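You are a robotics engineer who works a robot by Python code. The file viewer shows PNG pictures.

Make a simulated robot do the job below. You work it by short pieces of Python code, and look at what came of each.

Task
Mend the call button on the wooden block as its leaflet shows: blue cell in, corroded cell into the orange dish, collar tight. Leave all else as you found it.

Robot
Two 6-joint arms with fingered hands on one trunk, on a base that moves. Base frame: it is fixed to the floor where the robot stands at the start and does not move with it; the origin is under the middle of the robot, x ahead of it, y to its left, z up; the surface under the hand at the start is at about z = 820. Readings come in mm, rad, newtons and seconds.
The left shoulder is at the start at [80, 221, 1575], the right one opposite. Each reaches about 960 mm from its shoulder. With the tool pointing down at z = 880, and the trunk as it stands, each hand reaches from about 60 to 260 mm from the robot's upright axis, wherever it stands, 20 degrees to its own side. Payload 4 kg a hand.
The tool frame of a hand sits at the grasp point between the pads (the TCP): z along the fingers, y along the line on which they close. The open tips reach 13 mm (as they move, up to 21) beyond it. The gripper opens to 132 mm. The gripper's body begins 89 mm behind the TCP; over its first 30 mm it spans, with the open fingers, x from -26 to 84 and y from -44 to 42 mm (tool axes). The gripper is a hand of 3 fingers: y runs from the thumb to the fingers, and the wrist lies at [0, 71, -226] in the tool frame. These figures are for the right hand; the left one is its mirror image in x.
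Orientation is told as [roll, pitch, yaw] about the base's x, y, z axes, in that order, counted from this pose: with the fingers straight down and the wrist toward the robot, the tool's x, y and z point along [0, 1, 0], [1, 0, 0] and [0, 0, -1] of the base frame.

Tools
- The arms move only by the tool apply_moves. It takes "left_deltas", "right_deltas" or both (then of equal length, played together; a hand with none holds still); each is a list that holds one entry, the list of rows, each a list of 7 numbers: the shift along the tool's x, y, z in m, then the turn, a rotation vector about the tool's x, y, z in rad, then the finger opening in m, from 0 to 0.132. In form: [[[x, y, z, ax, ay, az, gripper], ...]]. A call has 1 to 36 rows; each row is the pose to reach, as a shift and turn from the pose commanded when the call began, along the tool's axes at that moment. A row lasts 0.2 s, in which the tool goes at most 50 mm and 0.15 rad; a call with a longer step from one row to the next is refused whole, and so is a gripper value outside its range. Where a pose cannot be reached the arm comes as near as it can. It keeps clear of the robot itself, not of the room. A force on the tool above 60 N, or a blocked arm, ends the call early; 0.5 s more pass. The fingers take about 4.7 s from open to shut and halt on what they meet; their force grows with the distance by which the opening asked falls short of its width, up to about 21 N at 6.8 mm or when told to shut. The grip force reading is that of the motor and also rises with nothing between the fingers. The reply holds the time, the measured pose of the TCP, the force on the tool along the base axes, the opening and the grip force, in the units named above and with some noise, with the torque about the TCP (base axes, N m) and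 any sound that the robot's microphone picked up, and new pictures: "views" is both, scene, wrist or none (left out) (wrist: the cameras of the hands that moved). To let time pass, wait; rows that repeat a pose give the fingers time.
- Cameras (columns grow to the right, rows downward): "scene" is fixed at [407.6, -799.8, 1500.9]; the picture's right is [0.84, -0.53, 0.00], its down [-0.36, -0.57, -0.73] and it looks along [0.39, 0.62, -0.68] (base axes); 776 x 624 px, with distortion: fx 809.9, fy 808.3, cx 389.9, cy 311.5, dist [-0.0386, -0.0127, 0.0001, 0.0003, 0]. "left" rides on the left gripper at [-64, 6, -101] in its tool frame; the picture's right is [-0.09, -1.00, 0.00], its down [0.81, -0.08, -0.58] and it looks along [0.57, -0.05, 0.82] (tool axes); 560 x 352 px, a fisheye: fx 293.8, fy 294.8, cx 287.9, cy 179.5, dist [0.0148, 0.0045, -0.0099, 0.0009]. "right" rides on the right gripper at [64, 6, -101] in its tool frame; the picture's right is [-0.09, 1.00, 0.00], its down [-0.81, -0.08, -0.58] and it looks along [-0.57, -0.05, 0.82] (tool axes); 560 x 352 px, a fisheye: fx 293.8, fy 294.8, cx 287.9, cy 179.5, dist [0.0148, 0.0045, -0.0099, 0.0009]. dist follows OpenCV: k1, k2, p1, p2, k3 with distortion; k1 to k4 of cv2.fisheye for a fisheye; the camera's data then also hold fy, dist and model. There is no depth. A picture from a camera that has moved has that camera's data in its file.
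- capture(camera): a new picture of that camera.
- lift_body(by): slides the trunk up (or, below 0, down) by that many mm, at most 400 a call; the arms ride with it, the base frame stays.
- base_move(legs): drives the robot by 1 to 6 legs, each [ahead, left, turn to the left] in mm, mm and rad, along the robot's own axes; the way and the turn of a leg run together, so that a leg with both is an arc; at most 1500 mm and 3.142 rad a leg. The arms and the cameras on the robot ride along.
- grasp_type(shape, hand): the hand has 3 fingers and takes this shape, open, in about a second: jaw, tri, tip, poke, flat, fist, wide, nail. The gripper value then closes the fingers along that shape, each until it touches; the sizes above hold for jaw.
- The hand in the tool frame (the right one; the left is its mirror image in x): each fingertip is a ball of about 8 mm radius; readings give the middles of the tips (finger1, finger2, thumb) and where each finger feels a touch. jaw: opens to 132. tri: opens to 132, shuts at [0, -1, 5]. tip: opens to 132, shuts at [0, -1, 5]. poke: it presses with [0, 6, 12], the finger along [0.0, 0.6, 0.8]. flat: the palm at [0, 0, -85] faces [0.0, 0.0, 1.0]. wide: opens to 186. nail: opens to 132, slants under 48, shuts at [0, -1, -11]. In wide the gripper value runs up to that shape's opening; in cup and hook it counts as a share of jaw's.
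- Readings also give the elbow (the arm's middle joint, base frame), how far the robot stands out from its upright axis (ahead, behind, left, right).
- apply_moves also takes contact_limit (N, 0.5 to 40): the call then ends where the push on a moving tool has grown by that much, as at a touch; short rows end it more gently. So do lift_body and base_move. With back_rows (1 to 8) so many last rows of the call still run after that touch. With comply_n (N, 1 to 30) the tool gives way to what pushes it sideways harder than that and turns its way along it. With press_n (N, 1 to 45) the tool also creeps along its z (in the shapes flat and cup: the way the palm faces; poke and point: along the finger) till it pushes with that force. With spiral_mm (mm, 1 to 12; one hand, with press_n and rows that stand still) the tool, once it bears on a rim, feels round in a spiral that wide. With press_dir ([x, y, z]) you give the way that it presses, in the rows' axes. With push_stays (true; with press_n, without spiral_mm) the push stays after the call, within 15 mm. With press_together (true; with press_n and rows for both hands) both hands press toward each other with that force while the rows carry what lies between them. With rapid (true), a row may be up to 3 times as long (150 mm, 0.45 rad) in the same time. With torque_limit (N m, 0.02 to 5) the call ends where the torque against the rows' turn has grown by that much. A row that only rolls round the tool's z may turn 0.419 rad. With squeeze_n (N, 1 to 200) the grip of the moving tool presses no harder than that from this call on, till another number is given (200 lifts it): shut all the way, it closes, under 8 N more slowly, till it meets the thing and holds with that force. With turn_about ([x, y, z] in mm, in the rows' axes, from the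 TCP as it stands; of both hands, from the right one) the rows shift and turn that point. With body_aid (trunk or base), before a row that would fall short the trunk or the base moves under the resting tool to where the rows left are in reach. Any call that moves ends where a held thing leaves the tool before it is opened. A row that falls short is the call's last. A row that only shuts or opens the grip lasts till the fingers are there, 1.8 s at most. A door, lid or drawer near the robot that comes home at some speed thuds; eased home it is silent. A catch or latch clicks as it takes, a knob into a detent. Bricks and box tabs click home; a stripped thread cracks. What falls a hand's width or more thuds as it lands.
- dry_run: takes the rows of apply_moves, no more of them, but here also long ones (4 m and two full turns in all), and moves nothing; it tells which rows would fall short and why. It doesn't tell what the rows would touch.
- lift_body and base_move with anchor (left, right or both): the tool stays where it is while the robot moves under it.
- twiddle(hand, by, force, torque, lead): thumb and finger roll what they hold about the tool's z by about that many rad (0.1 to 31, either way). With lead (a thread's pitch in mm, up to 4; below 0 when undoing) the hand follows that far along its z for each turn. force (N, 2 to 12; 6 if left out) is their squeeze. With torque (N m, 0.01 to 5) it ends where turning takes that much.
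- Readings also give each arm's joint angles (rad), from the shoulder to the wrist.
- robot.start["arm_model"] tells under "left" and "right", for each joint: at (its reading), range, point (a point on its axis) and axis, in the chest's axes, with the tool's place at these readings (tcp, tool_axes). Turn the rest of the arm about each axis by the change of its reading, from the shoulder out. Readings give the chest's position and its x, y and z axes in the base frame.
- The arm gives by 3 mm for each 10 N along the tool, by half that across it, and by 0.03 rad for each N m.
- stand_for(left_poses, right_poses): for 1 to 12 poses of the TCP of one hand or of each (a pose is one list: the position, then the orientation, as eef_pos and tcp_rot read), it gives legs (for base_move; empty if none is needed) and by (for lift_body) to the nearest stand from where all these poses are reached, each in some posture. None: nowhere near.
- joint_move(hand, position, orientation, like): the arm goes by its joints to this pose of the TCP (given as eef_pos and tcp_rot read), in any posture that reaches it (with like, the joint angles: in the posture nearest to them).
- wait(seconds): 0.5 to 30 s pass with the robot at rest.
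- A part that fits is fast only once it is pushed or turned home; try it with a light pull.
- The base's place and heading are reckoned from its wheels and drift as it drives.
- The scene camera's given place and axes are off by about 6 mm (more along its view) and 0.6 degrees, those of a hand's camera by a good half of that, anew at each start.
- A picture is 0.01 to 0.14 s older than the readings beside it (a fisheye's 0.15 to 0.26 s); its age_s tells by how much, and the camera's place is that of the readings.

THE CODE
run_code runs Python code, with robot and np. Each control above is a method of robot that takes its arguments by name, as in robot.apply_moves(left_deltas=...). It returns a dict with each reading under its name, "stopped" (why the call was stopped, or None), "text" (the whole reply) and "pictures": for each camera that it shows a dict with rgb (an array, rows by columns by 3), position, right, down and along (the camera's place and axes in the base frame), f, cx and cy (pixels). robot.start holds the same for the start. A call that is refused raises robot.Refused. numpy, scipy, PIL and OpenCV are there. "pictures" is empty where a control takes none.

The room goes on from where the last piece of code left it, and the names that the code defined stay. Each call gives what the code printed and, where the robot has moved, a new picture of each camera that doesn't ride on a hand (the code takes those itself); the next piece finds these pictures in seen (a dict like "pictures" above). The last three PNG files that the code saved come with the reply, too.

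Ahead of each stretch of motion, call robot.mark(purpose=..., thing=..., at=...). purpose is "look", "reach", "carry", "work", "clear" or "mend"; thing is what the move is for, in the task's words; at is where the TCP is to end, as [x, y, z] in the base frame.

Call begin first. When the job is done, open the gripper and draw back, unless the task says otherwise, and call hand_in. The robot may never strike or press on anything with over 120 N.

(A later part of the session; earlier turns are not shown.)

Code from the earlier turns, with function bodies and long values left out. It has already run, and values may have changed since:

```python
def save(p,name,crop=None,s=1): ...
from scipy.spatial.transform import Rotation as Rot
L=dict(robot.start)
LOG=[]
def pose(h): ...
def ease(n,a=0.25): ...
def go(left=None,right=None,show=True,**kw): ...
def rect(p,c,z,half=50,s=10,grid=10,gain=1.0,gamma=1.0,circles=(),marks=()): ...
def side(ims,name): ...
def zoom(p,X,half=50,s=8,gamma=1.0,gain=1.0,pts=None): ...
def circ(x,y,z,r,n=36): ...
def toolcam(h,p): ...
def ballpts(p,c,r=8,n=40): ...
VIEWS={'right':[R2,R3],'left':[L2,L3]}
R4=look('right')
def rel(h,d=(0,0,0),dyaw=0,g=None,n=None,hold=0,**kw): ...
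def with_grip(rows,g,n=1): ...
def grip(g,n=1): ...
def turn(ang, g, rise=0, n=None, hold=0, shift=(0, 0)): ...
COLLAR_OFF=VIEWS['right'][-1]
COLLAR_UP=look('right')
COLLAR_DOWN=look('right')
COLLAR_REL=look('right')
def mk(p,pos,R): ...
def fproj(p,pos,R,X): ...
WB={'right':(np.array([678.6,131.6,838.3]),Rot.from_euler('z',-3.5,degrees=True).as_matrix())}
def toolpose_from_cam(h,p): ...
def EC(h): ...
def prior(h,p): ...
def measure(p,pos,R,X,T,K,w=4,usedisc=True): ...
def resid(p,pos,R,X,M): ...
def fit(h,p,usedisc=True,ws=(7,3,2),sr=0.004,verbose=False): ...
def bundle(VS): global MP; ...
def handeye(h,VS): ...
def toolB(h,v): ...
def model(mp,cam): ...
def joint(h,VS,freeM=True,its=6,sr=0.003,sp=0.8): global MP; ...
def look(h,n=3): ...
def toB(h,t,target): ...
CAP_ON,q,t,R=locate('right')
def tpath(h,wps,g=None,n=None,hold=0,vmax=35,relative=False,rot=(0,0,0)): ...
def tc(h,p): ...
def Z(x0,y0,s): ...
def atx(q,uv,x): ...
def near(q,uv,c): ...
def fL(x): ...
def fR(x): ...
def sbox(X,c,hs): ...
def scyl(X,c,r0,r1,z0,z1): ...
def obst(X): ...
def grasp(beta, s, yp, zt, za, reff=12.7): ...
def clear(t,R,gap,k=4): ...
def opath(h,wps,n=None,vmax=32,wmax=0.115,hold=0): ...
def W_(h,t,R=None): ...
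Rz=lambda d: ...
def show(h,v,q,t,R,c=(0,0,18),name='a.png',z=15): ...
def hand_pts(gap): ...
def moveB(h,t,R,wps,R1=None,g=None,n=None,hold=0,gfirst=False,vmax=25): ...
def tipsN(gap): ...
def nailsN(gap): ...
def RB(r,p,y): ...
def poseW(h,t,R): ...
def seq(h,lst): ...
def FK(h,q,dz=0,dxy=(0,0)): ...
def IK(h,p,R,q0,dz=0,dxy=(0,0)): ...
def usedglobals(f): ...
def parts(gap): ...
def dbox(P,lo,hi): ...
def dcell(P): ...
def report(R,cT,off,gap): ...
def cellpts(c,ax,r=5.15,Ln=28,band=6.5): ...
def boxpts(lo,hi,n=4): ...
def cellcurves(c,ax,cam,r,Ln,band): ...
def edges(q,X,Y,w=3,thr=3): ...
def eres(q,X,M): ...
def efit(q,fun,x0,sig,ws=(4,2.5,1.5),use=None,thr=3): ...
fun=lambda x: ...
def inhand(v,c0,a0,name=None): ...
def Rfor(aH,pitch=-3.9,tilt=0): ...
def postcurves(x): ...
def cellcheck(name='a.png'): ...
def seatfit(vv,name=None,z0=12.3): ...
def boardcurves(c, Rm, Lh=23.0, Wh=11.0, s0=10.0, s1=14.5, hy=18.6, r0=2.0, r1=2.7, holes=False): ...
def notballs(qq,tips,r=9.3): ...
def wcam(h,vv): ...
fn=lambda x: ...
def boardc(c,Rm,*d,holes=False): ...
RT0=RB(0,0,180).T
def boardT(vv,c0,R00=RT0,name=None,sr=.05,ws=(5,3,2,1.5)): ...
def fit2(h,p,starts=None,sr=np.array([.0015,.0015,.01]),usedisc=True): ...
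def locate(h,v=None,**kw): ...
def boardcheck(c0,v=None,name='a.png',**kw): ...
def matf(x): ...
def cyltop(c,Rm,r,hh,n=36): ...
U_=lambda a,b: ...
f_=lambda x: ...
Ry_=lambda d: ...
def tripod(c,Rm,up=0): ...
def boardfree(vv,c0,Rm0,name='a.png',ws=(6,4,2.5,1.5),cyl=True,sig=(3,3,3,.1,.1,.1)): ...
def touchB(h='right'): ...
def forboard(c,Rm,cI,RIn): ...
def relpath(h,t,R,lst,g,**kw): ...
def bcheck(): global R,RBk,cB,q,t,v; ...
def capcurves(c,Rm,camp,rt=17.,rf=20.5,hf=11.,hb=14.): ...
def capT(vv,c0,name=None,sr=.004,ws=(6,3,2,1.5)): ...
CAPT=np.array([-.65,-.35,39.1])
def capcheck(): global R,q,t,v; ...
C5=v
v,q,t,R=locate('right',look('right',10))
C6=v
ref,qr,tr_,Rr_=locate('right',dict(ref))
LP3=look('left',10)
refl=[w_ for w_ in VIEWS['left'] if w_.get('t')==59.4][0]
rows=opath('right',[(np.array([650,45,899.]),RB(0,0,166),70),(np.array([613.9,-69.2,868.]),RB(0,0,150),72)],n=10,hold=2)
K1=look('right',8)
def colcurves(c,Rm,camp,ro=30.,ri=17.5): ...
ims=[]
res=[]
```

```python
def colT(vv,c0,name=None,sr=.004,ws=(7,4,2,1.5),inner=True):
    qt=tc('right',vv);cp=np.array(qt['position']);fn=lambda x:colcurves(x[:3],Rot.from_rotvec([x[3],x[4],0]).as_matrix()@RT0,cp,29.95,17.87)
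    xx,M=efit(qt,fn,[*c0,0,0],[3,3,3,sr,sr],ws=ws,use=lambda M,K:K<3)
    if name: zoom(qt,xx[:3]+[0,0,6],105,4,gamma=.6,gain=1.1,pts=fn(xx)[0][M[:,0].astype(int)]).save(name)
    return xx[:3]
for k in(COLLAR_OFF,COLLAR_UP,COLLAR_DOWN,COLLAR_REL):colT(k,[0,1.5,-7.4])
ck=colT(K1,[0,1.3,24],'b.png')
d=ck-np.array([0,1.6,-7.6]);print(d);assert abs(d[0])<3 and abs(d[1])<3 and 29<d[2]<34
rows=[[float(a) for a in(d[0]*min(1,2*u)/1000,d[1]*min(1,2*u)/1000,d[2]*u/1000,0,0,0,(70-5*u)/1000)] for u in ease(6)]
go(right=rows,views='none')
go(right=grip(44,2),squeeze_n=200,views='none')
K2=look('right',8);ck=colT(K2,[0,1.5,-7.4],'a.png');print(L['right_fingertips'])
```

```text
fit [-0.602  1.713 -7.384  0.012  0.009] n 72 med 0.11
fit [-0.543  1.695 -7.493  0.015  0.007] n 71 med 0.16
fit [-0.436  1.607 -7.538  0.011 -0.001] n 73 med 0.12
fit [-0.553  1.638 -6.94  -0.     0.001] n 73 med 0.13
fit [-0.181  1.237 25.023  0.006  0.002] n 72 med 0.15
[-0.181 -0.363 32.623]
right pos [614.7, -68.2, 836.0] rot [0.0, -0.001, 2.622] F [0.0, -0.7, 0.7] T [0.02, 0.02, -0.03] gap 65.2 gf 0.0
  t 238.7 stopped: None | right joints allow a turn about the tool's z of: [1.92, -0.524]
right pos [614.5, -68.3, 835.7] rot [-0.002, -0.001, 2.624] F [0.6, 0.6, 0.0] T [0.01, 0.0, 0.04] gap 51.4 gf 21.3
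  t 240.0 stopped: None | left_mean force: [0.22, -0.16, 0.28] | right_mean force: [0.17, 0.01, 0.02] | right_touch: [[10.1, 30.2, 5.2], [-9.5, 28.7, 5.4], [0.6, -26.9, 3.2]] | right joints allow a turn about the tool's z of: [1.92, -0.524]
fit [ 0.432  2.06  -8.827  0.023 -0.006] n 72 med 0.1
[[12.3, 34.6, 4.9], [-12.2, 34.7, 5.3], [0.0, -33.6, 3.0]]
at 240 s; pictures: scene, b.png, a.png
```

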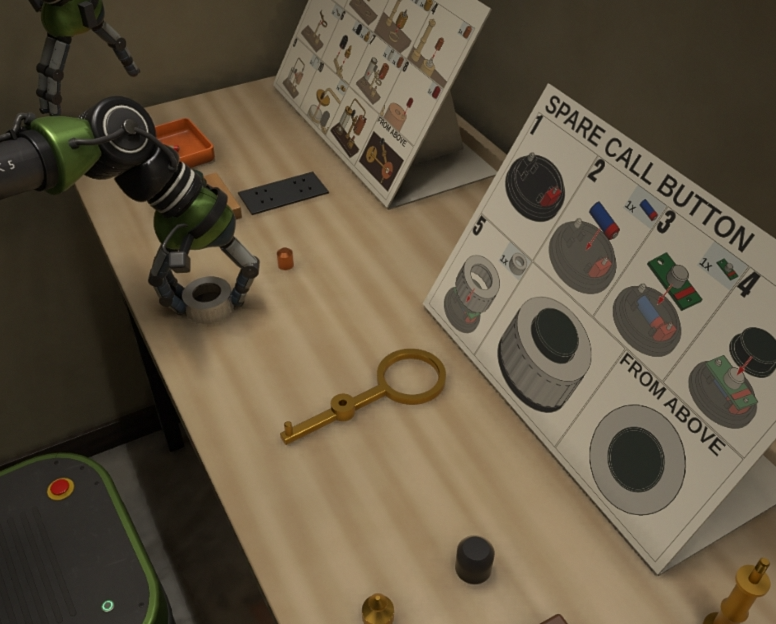

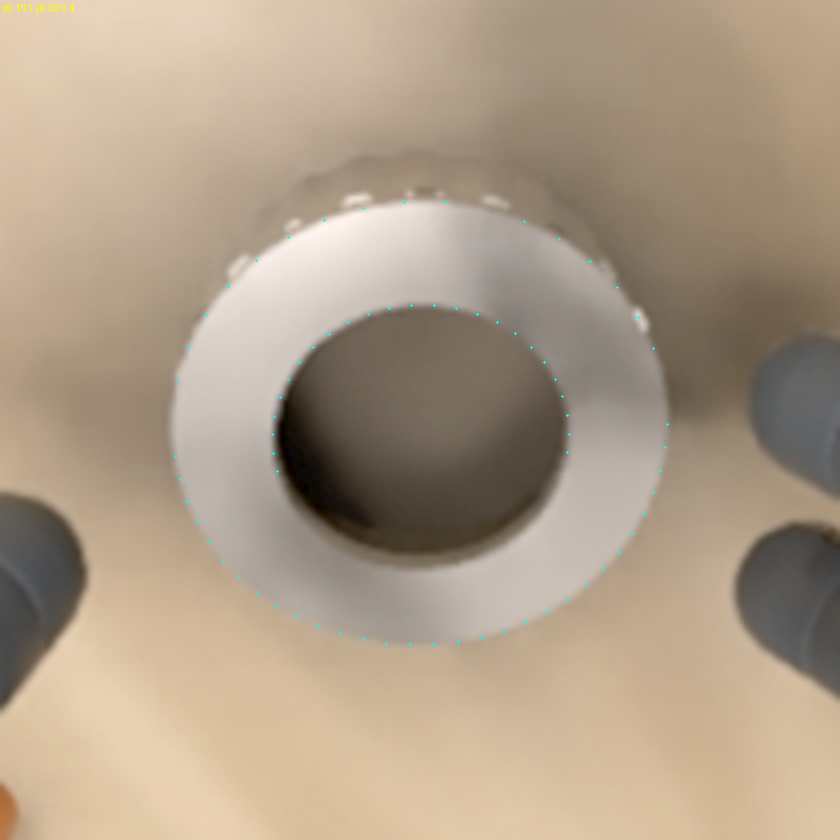

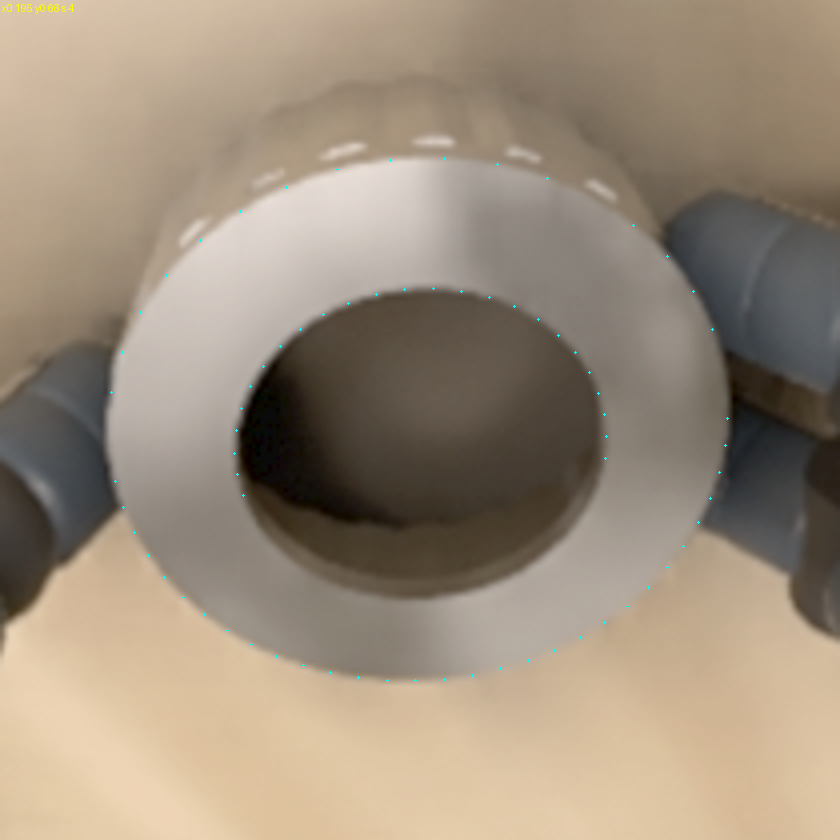

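```python
def colT2(vv,c0,name=None):
    qt=tc('right',vv);cp=np.array(qt['position']);fn=lambda x:colcurves(x[:3],Rot.from_rotvec([x[3],x[4],0]).as_matrix()@RT0,cp,29.95,17.87)
    xx,M=efit(qt,fn,[*c0,0,0],[3,3,3,.05,.05],ws=(5,2,1.5),use=lambda M,K:K<3)
    if name: zoom(qt,xx[:3]+[0,0,12],125,4,gamma=.6,gain=1.1,pts=fn(xx)[0][M[:,0].astype(int)]).save(name)
    return xx
for k in(COLLAR_OFF,COLLAR_UP,COLLAR_REL,K2):xx=colT2(k,[0,1.7,-8])
tilt=np.degrees(xx[3]);print(tilt)
Rk=RB(0,-.8*tilt,192);print((Rk@Rot.from_rotvec([xx[3],0,0]).as_matrix())[:,2])
tk=np.array([0,0,69.5])-Rk@ck;pw,Rw=W_('right',tk+[-.2,-.3,0],Rk)
robot.mark(purpose='carry',thing='collar',at=[float(a) for a in W_('right',tk-[0,0,33.5])])
rows=opath('right',[(np.array([616,-63,860.]),RB(0,0,153),44),(np.array([650,45,898.]),RB(0,-.5,174),44),(pw,Rw,44)],n=12,hold=2)
txt=robot.dry_run(right_deltas=[rows])['text'];print(txt);assert txt.startswith('every row')
go(right=rows,views='none')
def colcheck():
    global v,q,t,R,cK,cKB,nK
    v,q,t,R=locate('right',look('right',10));xx=colT2(v,ck,'a.png');cK=xx[:3];cKB=t+R@cK;nK=-(R@Rot.from_rotvec([xx[3],xx[4],0]).as_matrix())[:,2]
    print('collar top in block',cKB.round(2),'axis tilt deg',np.degrees(nK[:2]).round(2),'bottom',(cKB-25*nK).round(2),'rigid',(t+R@ck).round(2))
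colcheck();K3=v
```

```text
fit [-0.554  1.723 -7.469  0.014  0.011] n 72 med 0.1
fit [-0.47   1.703 -7.623  0.018  0.011] n 70 med 0.11
fit [-0.532  1.638 -6.976 -0.     0.002] n 73 med 0.12
fit [ 0.381  2.072 -8.739  0.026 -0.009] n 72 med 0.13
1.4642481747110647
[ 0.005  0.001 -1.   ]
every row is in reach
right fingertips at the last pose, as now bent (base frame): [[649.0, 115.0, 895.0], [646.0, 139.0, 895.0], [714.0, 137.0, 895.0]]
right pos [681.4, 133.0, 899.8] rot [0.008, -0.019, -2.999] F [-0.1, 0.2, 0.0] T [-0.01, -0.01, 0.0] gap 51.0 gf 21.1
  t 243.1 stopped: None | left_mean force: [-0.06, 0.0, 0.22] | right_mean force: [0.01, 0.15, -0.27] | right_touch: [[10.0, 31.0, 4.9], [-10.7, 28.7, 5.1], [0.1, -28.1, 3.1]] | right joints allow a turn about the tool's z of: [1.92, -0.175]
score 63 n 73 med 0.11 [-0.81  0.2  -0.15] [0.2 0.7 7.1]
right tool in block [ 3.13  1.18 61.5 ] [   0.37   -1.04 -168.1 ]
fit [ 0.495  1.941 -9.055  0.027 -0.001] n 69 med 0.14
collar top in block [ 1.48  0.39 70.59] axis tilt deg [-0.57  0.19] bottom [ 1.73  0.31 45.59] rigid [ 1.35  0.43 70.37]
at 243 s; pictures: scene, a.png
```

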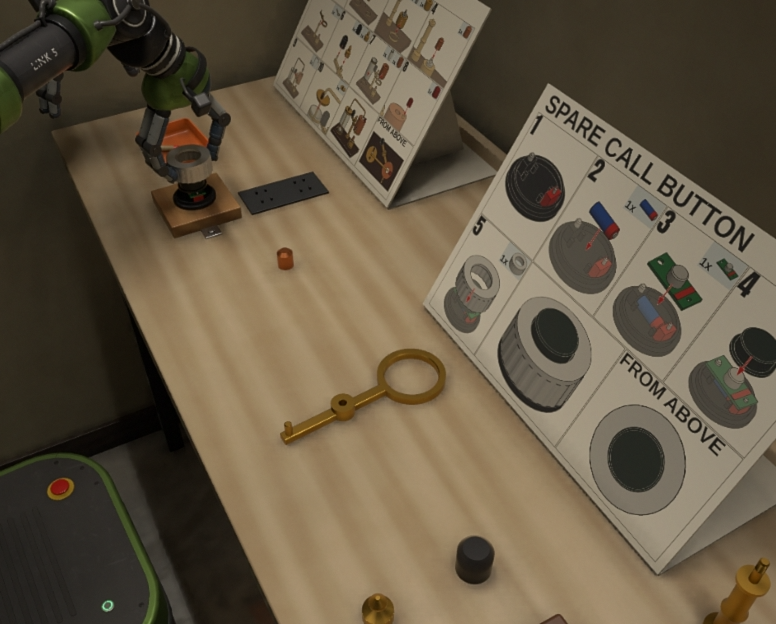

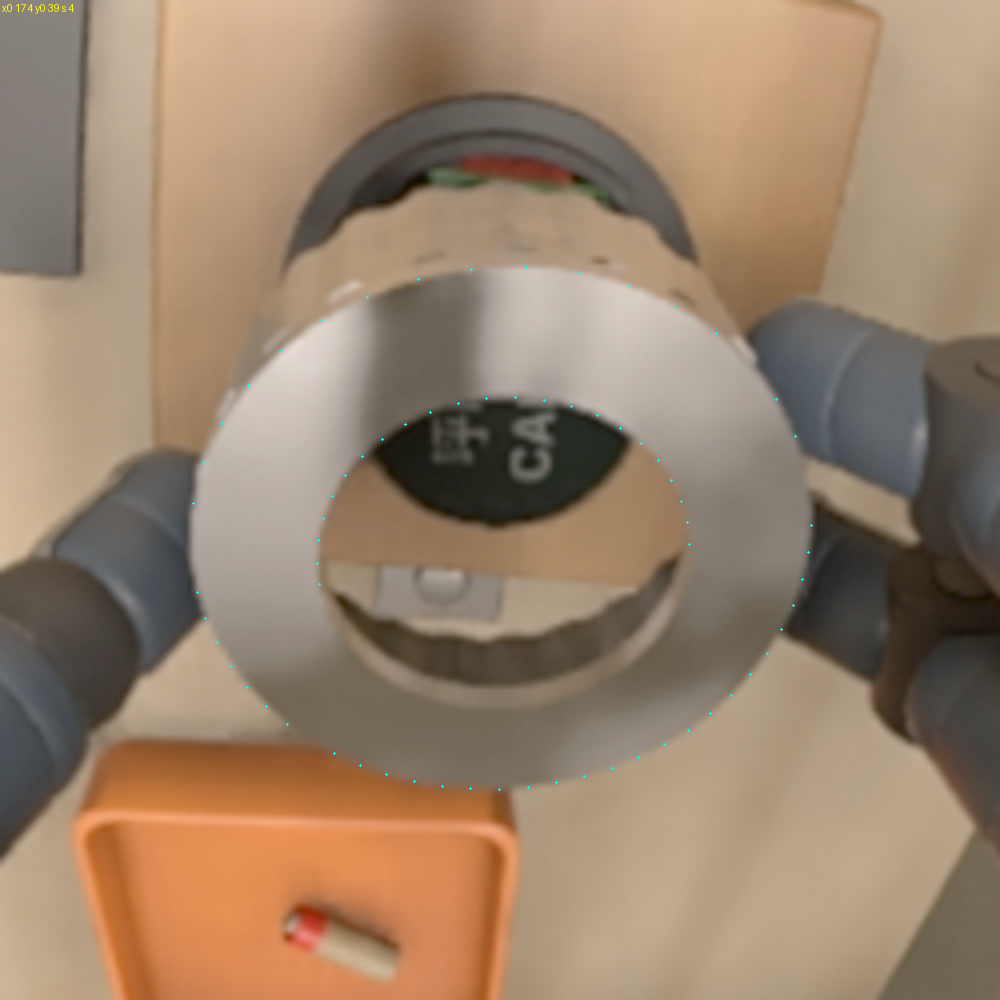

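```python
d=np.array([-1.45,-.35,-22.3])
go(right=moveB('right',t,R,[t+d*[.8,.8,.3],t+d],n=6,hold=2),views='none')
colcheck();K4=v
```

```text
right pos [680.5, 132.1, 877.0] rot [0.008, -0.019, -2.999] F [-0.1, -0.9, -0.3] T [0.01, 0.02, -0.02] gap 51.0 gf 21.0
  t 244.8 stopped: None | left_mean force: [0.06, -0.2, -0.28] | right_mean force: [-0.4, 0.07, -0.14] | right_touch: [[10.4, 29.7, 4.4], [-9.7, 28.8, 5.0], [1.1, -27.6, 3.7]] | right joints allow a turn about the tool's z of: [5.76, -0.349]
score 47 n 61 med 0.18 [ 0.49 -0.22  0.47] [0.7 0.4 7.7]
right tool in block [ 1.93  0.25 39.06] [   0.32   -1.07 -168.02]
fit [ 0.479  1.974 -9.007  0.024 -0.001] n 72 med 0.12
collar top in block [ 0.25 -0.55 48.11] axis tilt deg [-0.35  0.17] bottom [ 0.4  -0.62 23.11] rigid [ 0.15 -0.52 47.93]
at 245 s; pictures: scene, a.png
```

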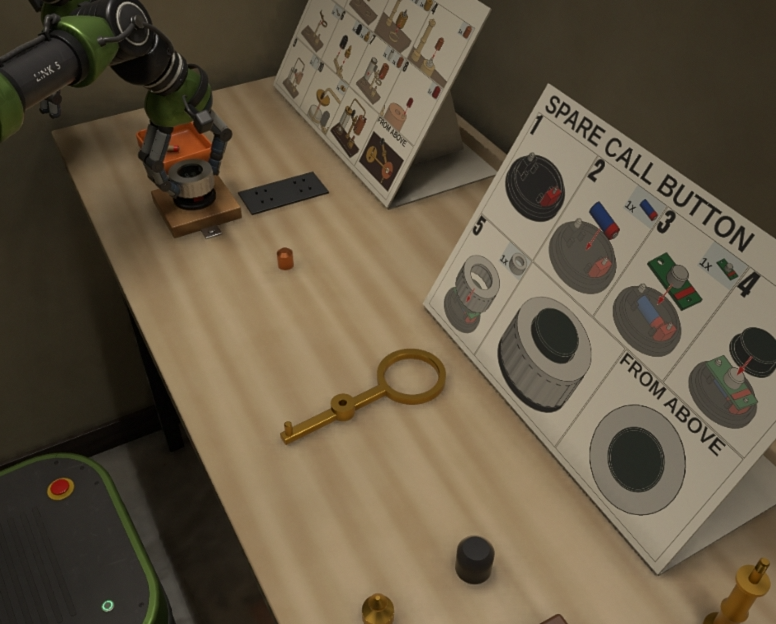

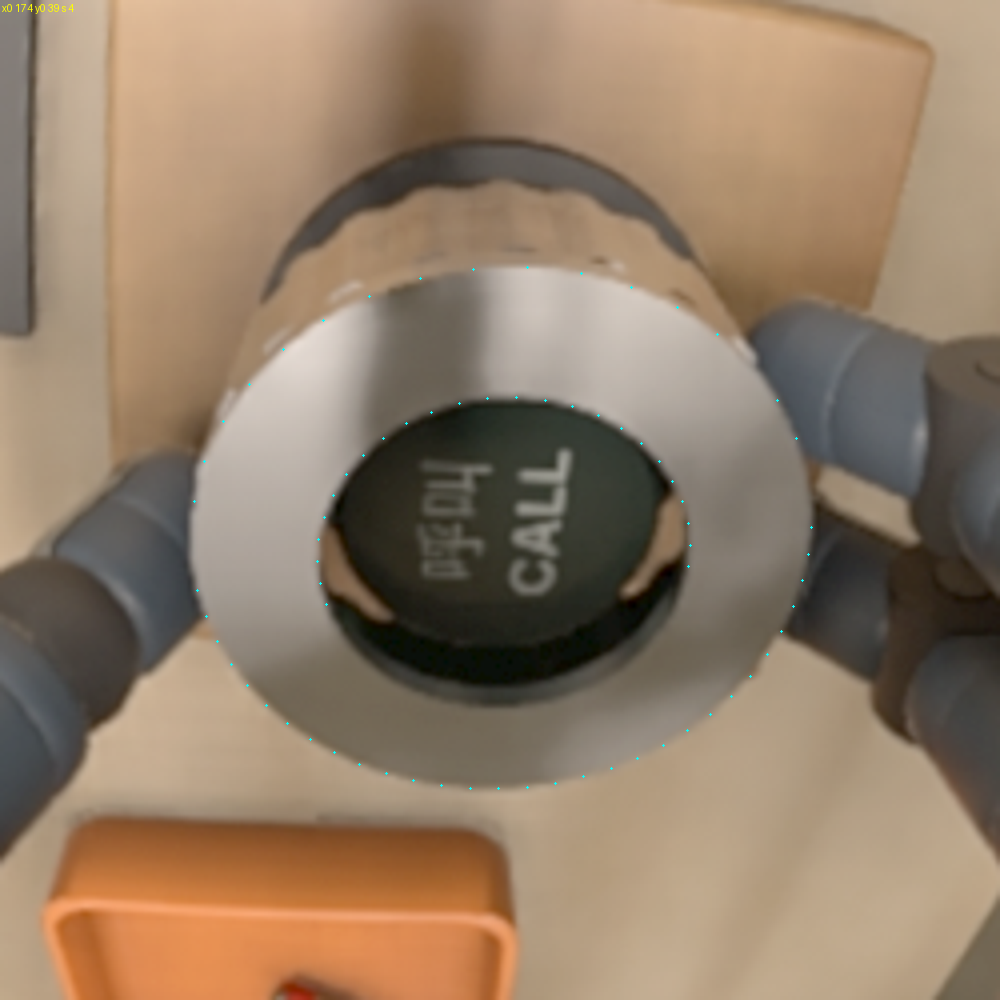

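```python
go(right=moveB('right',t,R,[t+[-.1,.45,-2],t+[-.1,.5,-14]],n=11,hold=1),contact_limit=4,views='none')
colcheck();K5=v
```

```text
right pos [680.4, 132.6, 864.5] rot [0.008, -0.021, -2.999] F [-0.6, 0.1, -0.8] T [-0.02, 0.03, -0.01] gap 51.2 gf 21.4
  t 247.8 stopped: stopped in row 12 (right hand): the force on the tool changed by as much as was asked; the commanded pose now lies on the row's line, as far along as the tool got | right_touch: [[9.4, 30.1, 4.8], [-9.8, 27.7, 5.2], [1.3, -28.6, 3.0]] | right joints allow a turn about the tool's z of: [5.76, -0.349] | stopped in row 12 (right hand): the force on the tool changed by as much as was asked; the commanded pose now lies on the row's line, as far along as the tool got
score 51 n 66 med 0.19 [ 1.14  0.35 -0.14] [0.7 0.8 9.4]
right tool in block [ 1.14  0.56 26.66] [   0.31   -1.09 -167.99]
fit [ 0.539  1.766 -9.03   0.022  0.001] n 73 med 0.15
collar top in block [-0.32 -0.25 35.72] axis tilt deg [-0.26  0.34] bottom [-0.21 -0.4  10.72] rigid [-0.63 -0.21 35.52]
at 248 s; pictures: scene, a.png
```

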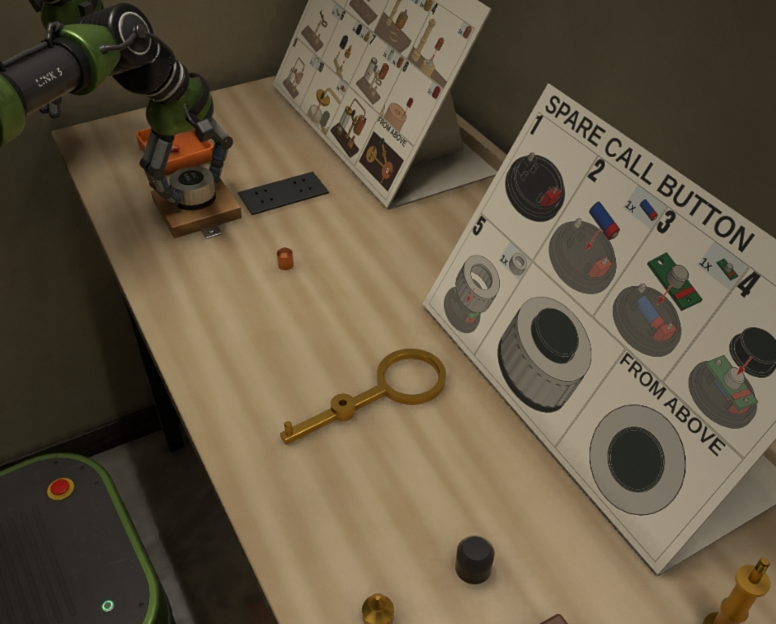

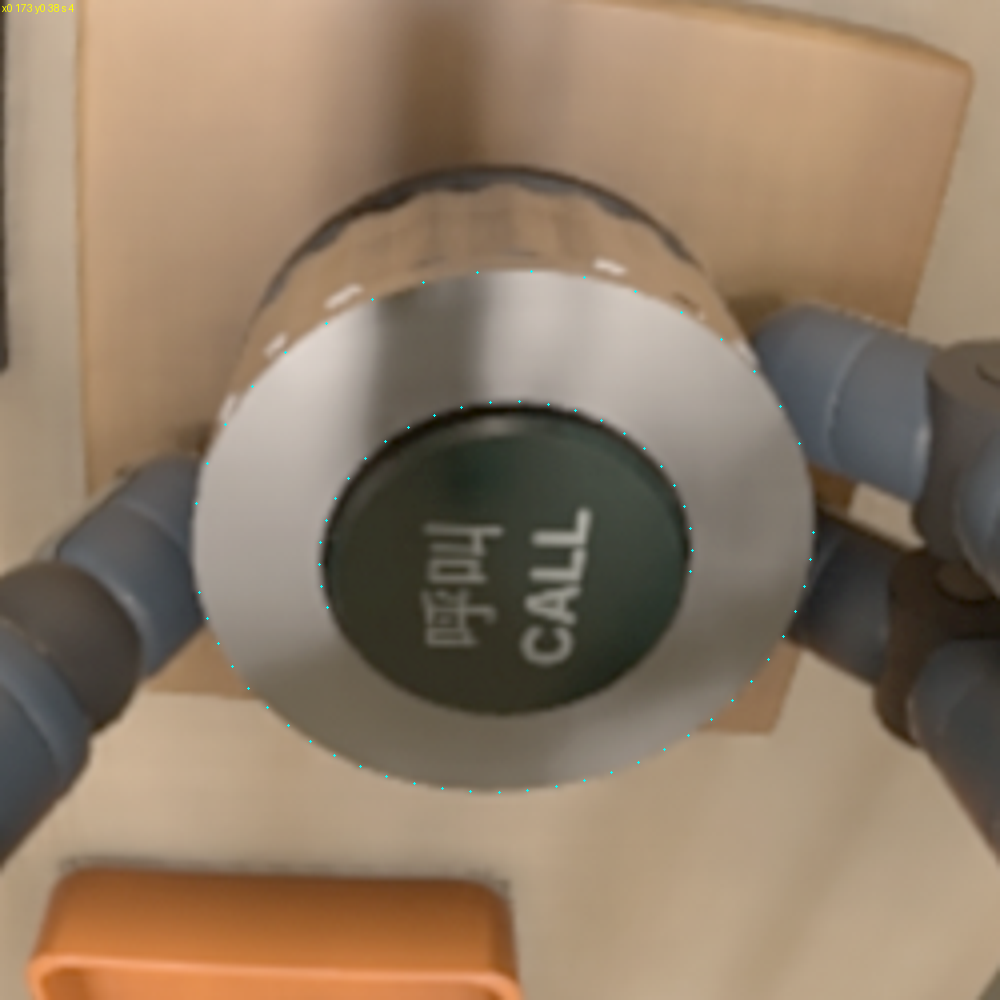

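```python
robot.mark(purpose='work',thing='collar',at=[float(a) for a in W_('right',(0,0,22.5))])
pp,RR_=pose('right');y0=np.degrees(L['right_tcp_rot'][2])%360
rv=Rot.from_matrix(RR_.T@RB(0,0,y0-60)).as_rotvec();dn=RR_.T@np.array([0,0,-1.])
rows=[[float(a) for a in(*(dn*(1.1+.35*u)/1000),*(rv*u),.044)] for u in ease(10)]
PIV=[.3,1.4,5]
go(right=rows+[rows[-1]],turn_about=PIV,torque_limit=.4,views='none')
colcheck();K6=v;TURNED=y0-np.degrees(L['right_tcp_rot'][2])%360;print(TURNED)
```

```text
right pos [678.9, 131.7, 865.2] rot [-0.004, -0.003, 2.24] F [0.5, -0.6, 3.9] T [0.21, 0.2, 0.02] gap 51.2 gf 21.1
  t 250.1 stopped: None | right_touch: [[10.3, 28.9, 5.3], [-9.8, 28.0, 4.6], [0.8, -27.6, 2.8]] | right joints allow a turn about the tool's z of: [4.712, -1.396]
score 39 n 46 med 0.08 [ 2.11 -1.76 -2.8 ] [-0.3  0.1 33.5]
right tool in block [ 1.31 -0.46 23.67] [ -0.26  -0.26 133.59]
fit [ 0.456  1.344 -9.195  0.007  0.011] n 70 med 0.17
collar top in block [ 0.05  0.15 32.87] axis tilt deg [0.15 0.38] bottom [-0.01 -0.02  7.87] rigid [-0.42  0.68 32.5 ]
59.82741113096171
at 250 s; pictures: scene, a.png
```

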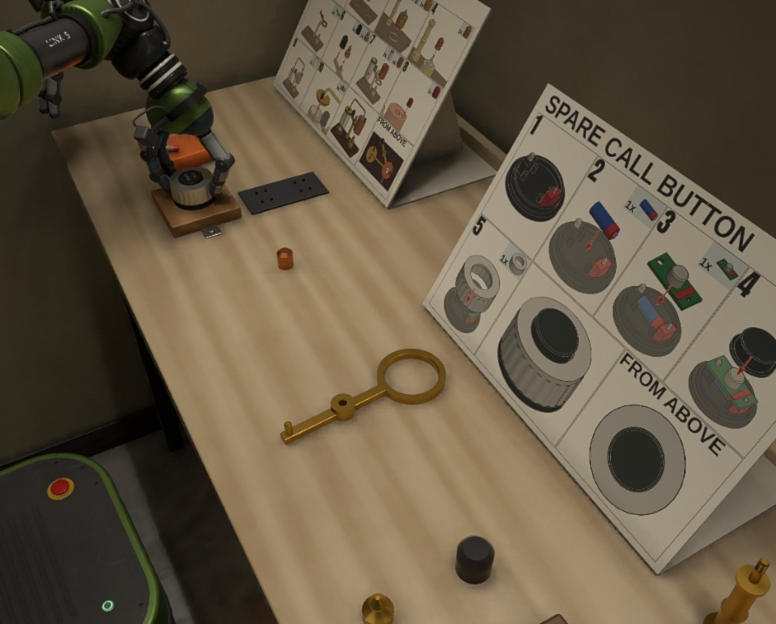

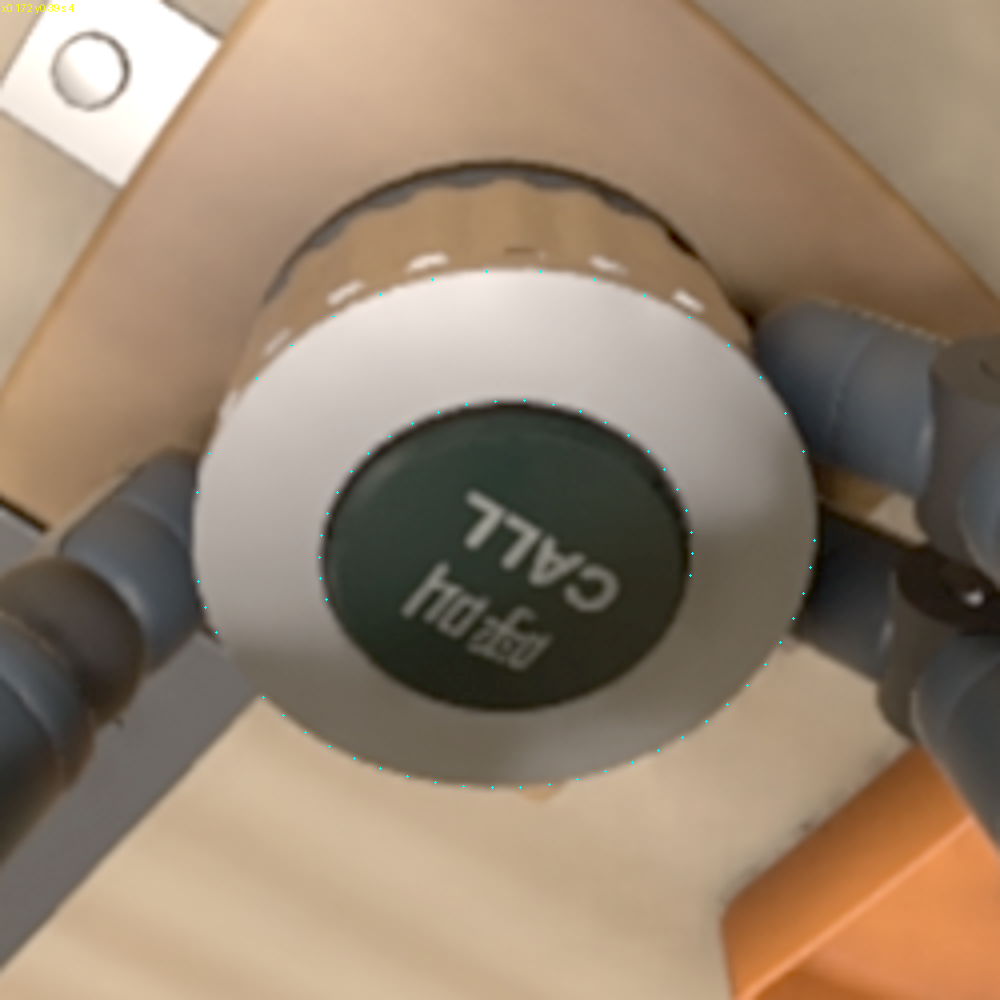

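```python
def yawR():
    y=np.degrees(L['right_tcp_rot'][2]);return y+360 if y<-150 else y
PIV=[.3,1.2,0]
y0=yawR();rows=turn(-128-y0,44,rise=(-128-y0)/360*1.7,hold=1)
txt=robot.dry_run(right_deltas=[rows])['text'];print(len(rows),txt);assert txt.startswith('every row')
go(right=rows,turn_about=PIV,torque_limit=.5,views='none');TURNED+=y0-yawR();print(TURNED,L['right_joint angles'])
colcheck();K7=v
```

```text
32 every row is in reach
right fingertips at the last pose, as now bent (base frame): [[668.0, 97.0, 857.0], [650.0, 113.0, 857.0], [701.0, 158.0, 859.0]]
right pos [676.9, 133.9, 863.9] rot [-0.003, -0.004, -2.238] F [-2.7, -2.5, 3.4] T [-0.15, 0.1, 0.05] gap 51.1 gf 20.9
  t 256.8 stopped: None | right_touch: [[10.5, 29.0, 5.5], [-10.5, 28.8, 5.2], [1.0, -27.5, 3.0]] | right joints allow a turn about the tool's z of: [0.175, -5.76]
316.39791179054436 [-0.522, 0.084, 0.0, 1.388, 0.33, -0.843, 2.615]
score 24 n 30 med 0.15 [ 0.37 -0.23  1.63] [ 0.1 -0.1 -3.6]
right tool in block [ 0.76  0.42 26.41] [   0.05   -0.19 -125.08]
fit [ 0.309  1.111 -9.265  0.008  0.009] n 71 med 0.1
collar top in block [ 0.39 -0.64 35.68] axis tilt deg [-0.59  0.09] bottom [ 0.65 -0.68 10.68] rigid [-0.06 -1.49 35.24]
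at 257 s; pictures: scene, a.png
```

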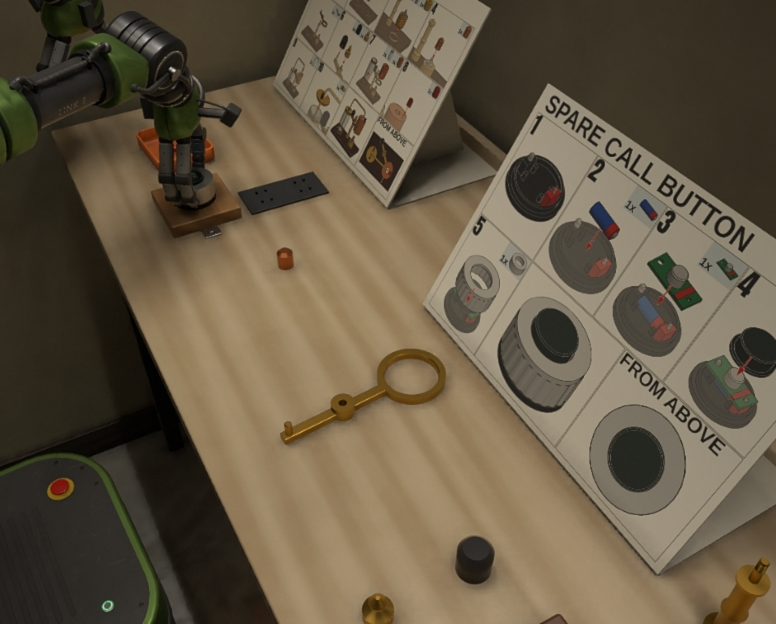

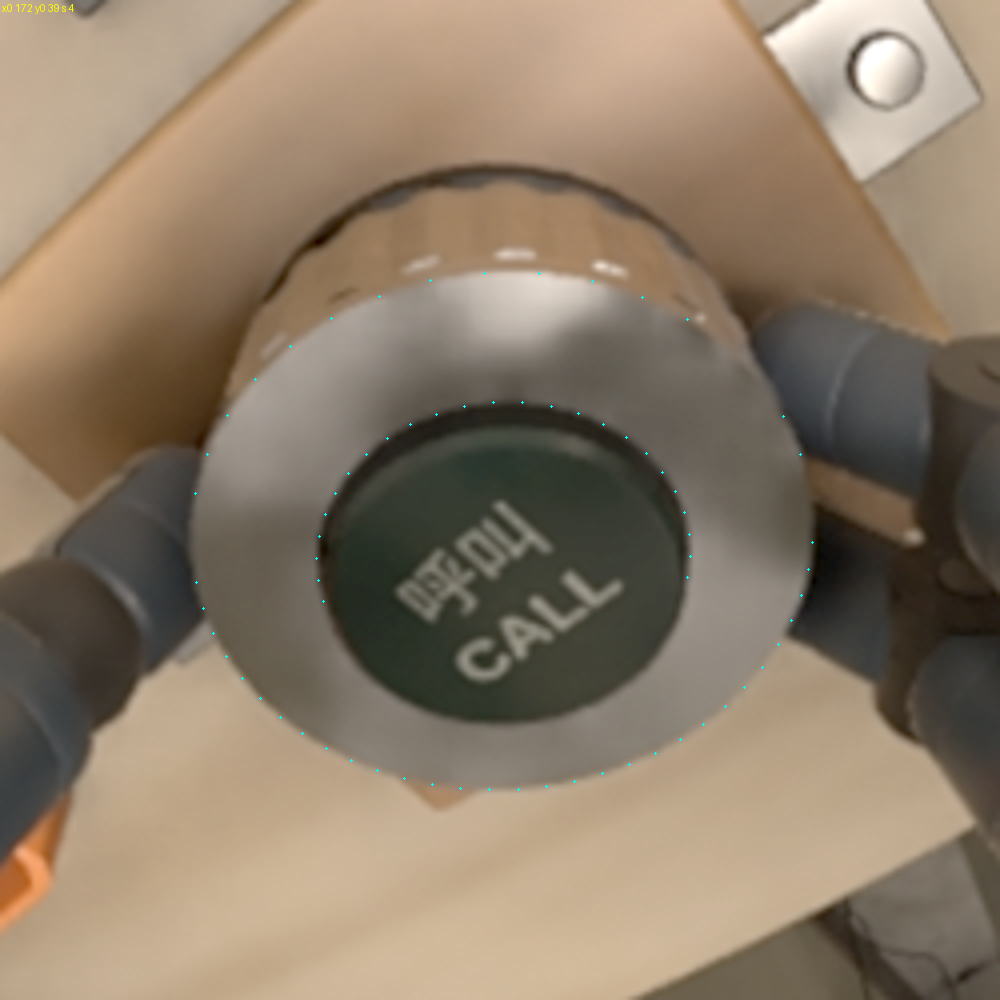

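```python
def regrip(to=193,rise=1.0):
    y0=yawR();rows=grip(65,1)+turn(to-y0,65,rise=rise,n=25)
    txt=robot.dry_run(right_deltas=[rows])['text'];assert txt.startswith('every row'),txt
    r=go(right=rows,turn_about=PIV,views='none');assert r['stopped'] is None
    vv=look('right',4);c_=colT2(vv,[0,1.5,-9]);assert np.hypot(c_[0],c_[1]-1.5)<3.5
    r=go(right=grip(44,2),views='none');assert r['stopped'] is None
regrip()
y0=yawR();rows=turn(-128-y0,44,rise=(-128-y0)/360*1.8-.4,hold=1,n=34)
txt=robot.dry_run(right_deltas=[rows])['text'];assert txt.startswith('every row')
go(right=rows,turn_about=PIV,torque_limit=.5,views='none');TURNED+=y0-yawR();print(TURNED)
K8=look('right',8)
refs=[[w_ for w_ in VIEWS['right'] if w_.get('t')==k][0] for k in(16.0,31.1,45.0)]
side([zoom(k,(297,160),92,3,gamma=.6,gain=1.1) for k in(refs[1],K8)],'a.png')
side([zoom(k,(297,160),92,3,gamma=.6,gain=1.1) for k in(refs[2],K7)],'b.png')
```

```text
right pos [679.0, 132.0, 864.1] rot [0.0, -0.002, -2.913] F [0.3, -0.1, 0.6] T [0.0, 0.0, 0.01] gap 63.8 gf 0.0
  t 263.8 stopped: None | right joints allow a turn about the tool's z of: [5.76, -0.175]
fit [ 0.659  1.238 -9.409  0.     0.008] n 71 med 0.11
right pos [679.1, 132.0, 863.8] rot [0.0, -0.004, -2.913] F [-0.9, -0.1, 0.0] T [0.01, 0.03, 0.02] gap 51.4 gf 20.8
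  t 265.2 stopped: None | left_mean force: [0.13, -0.18, -0.08] | right_mean force: [-0.68, 0.0, 0.07] | right_touch: [[10.1, 29.2, 5.1], [-10.5, 29.2, 5.5], [0.2, -27.8, 3.9]] | right joints allow a turn about the tool's z of: [5.76, -0.175]
right pos [679.2, 133.4, 860.1] rot [0.0, 0.0, -2.233] F [-2.4, -4.2, 1.4] T [-0.06, 0.04, 0.04] gap 51.1 gf 20.9
  t 272.4 stopped: None | right_touch: [[10.4, 28.9, 4.6], [-10.3, 28.1, 4.0], [-0.3, -28.1, 2.8]] | right joints allow a turn about the tool's z of: [0.175, -5.76]
637.4367817216485
at 272 s; pictures: scene, a.png, b.png
```

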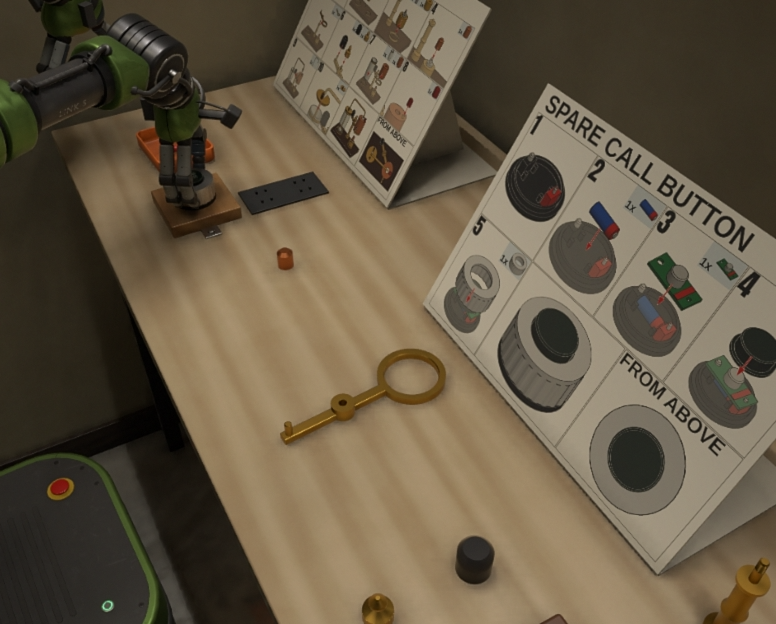

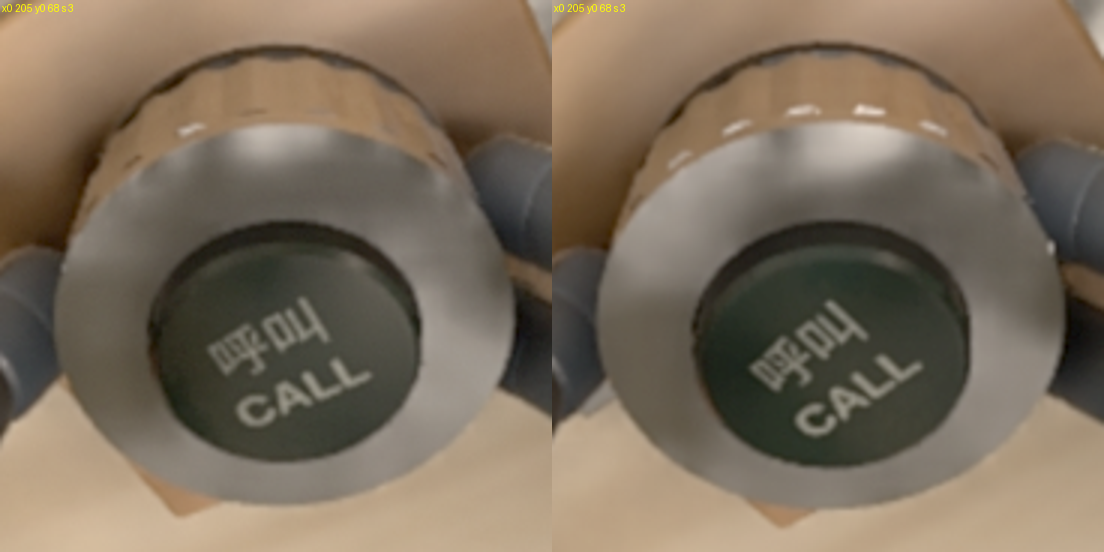

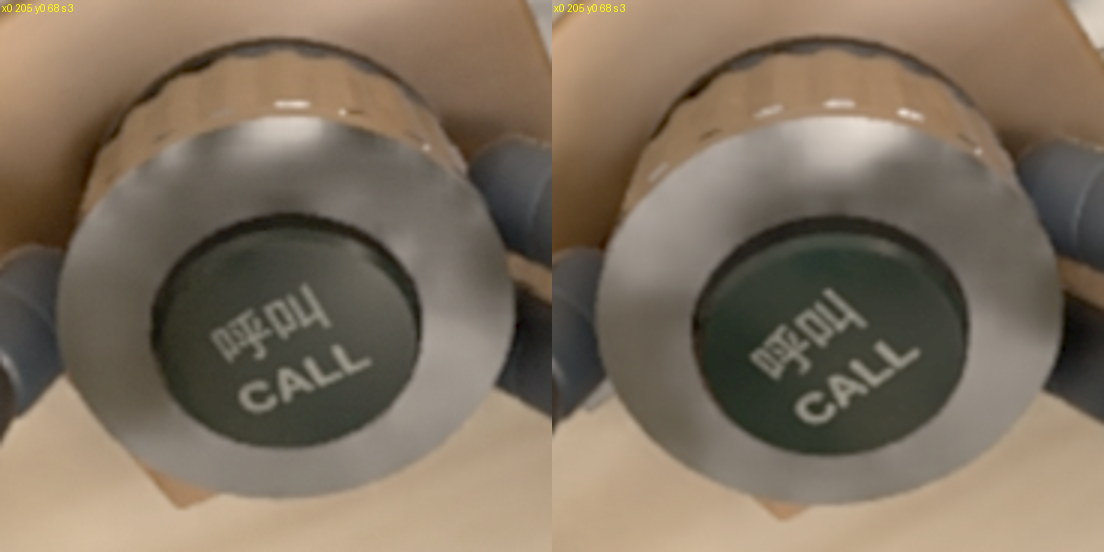

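```python
regrip(rise=1.2)
y0=yawR()
steps=np.r_[.05,.12,.18,[.22]*10,.19,.16,.13,.11,[.09]*19];ang=np.cumsum(steps);print(len(steps),np.degrees(ang[[16,-1]]))
rows=[[0,0,float((a/2/np.pi*1.8+.3*min(1,a))/1000),0,0,float(a),.044] for a in ang]
txt=robot.dry_run(right_deltas=[rows])['text'];assert txt.startswith('every row')
go(right=rows,turn_about=PIV,torque_limit=.25,views='none');TURNED+=y0-yawR();print(TURNED)
K9=look('right',8);side([zoom(k,(297,160),92,3,gamma=.6,gain=1.1) for k in(refs[0],VIEWS['right'][-2],K9)],'a.png')
```

```text
right pos [679.7, 133.4, 862.2] rot [0.001, 0.001, -2.915] F [-0.3, -0.1, 0.1] T [0.02, -0.02, 0.01] gap 64.4 gf 0.1
  t 279.7 stopped: None | right joints allow a turn about the tool's z of: [5.76, -0.175]
fit [ 1.063  1.59  -9.591  0.     0.008] n 72 med 0.1
right pos [679.9, 133.6, 861.9] rot [0.0, 0.0, -2.918] F [1.3, 0.3, 0.3] T [-0.01, 0.1, -0.06] gap 51.6 gf 21.2
  t 280.9 stopped: None | left_mean force: [-0.23, 0.15, -0.07] | right_mean force: [0.21, 0.0, 0.1] | right_touch: [[10.3, 29.5, 4.9], [-8.9, 28.6, 4.4], [-1.3, -28.1, 3.2]] | right joints allow a turn about the tool's z of: [5.76, -0.175]
36 [179.909 277.885]
right pos [676.8, 132.1, 861.1] rot [-0.007, -0.003, -1.044] F [-0.2, -2.4, 1.4] T [-0.06, -0.04, -0.21] gap 51.8 gf 20.7
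  t 288.0 stopped: stopped in row 32 (right hand): the torque grew by the amount asked; the commanded pose is now the measured one | right_touch: [[10.2, 29.4, 5.2], [-8.9, 28.4, 4.9], [-1.3, -28.5, 3.2]] | right joints allow a turn about the tool's z of: [1.396, -4.538] | stopped in row 32 (right hand): the torque grew by the amount asked; the commanded pose is now the measured one
890.0644909141322
at 288 s; pictures: scene, a.png
```

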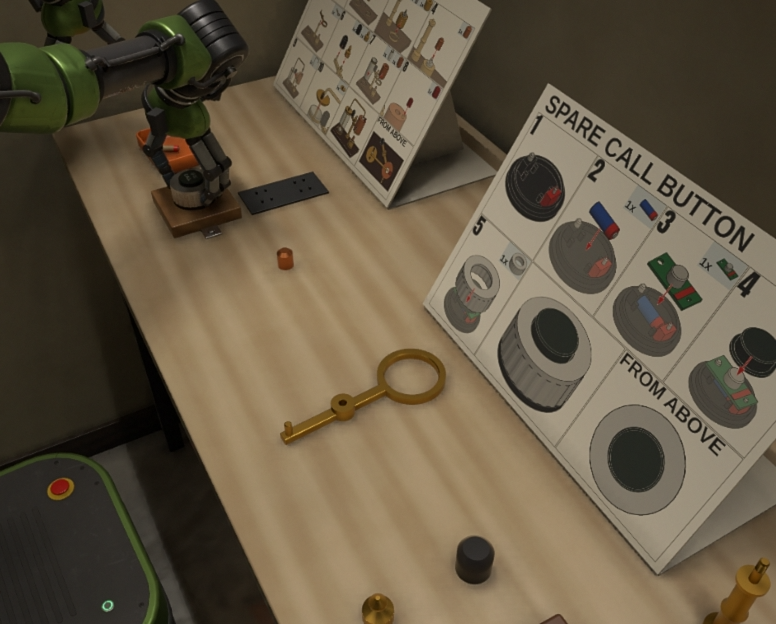

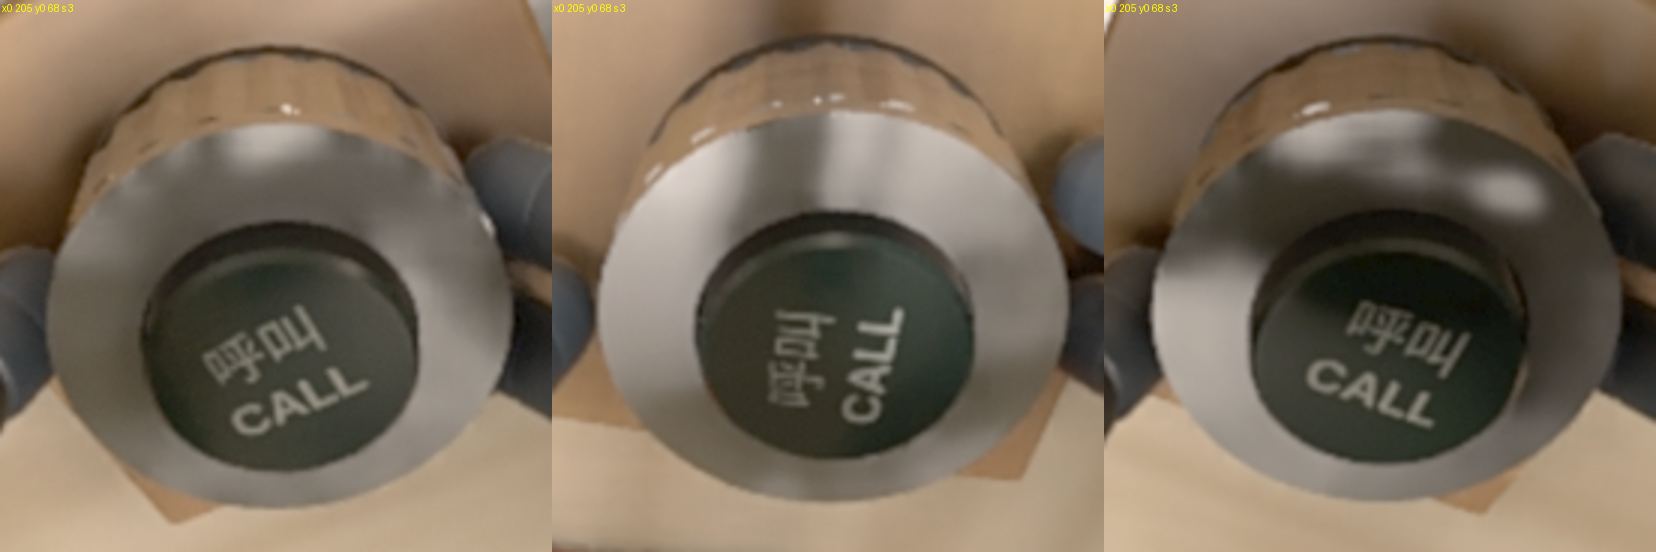

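```python
y0=yawR()
rows=[[0,0,0,0,0,float(a),.044] for a in np.arange(1,8)*.016]
go(right=rows,turn_about=PIV,torque_limit=.7,views='none');TURNED+=y0-yawR();print(TURNED)
K10=look('right',8);side([zoom(k,(297,120),60,6,gamma=.6,gain=1.1) for k in(K9,K10)],'a.png');print(L['right_fingertips'],K9['tips'].tolist())
```

```text
right pos [677.0, 132.3, 861.1] rot [0.0, -0.006, -1.143] F [-0.6, -2.5, -0.4] T [-0.08, -0.03, 0.39] gap 51.8 gf 21.4
  t 290.3 stopped: None | right_touch: [[10.4, 29.4, 5.2], [-8.9, 28.7, 5.6], [-0.2, -27.0, 3.2]] | right joints allow a turn about the tool's z of: [1.222, -4.712]
895.7367730859273
[[12.1, 34.6, 5.5], [-11.9, 33.3, 5.8], [0.0, -33.4, 2.5]] [[12.1, 34.6, 5.5], [-11.9, 33.3, 5.8], [0.0, -33.4, 2.5]]
at 290 s; pictures: scene, a.png
```

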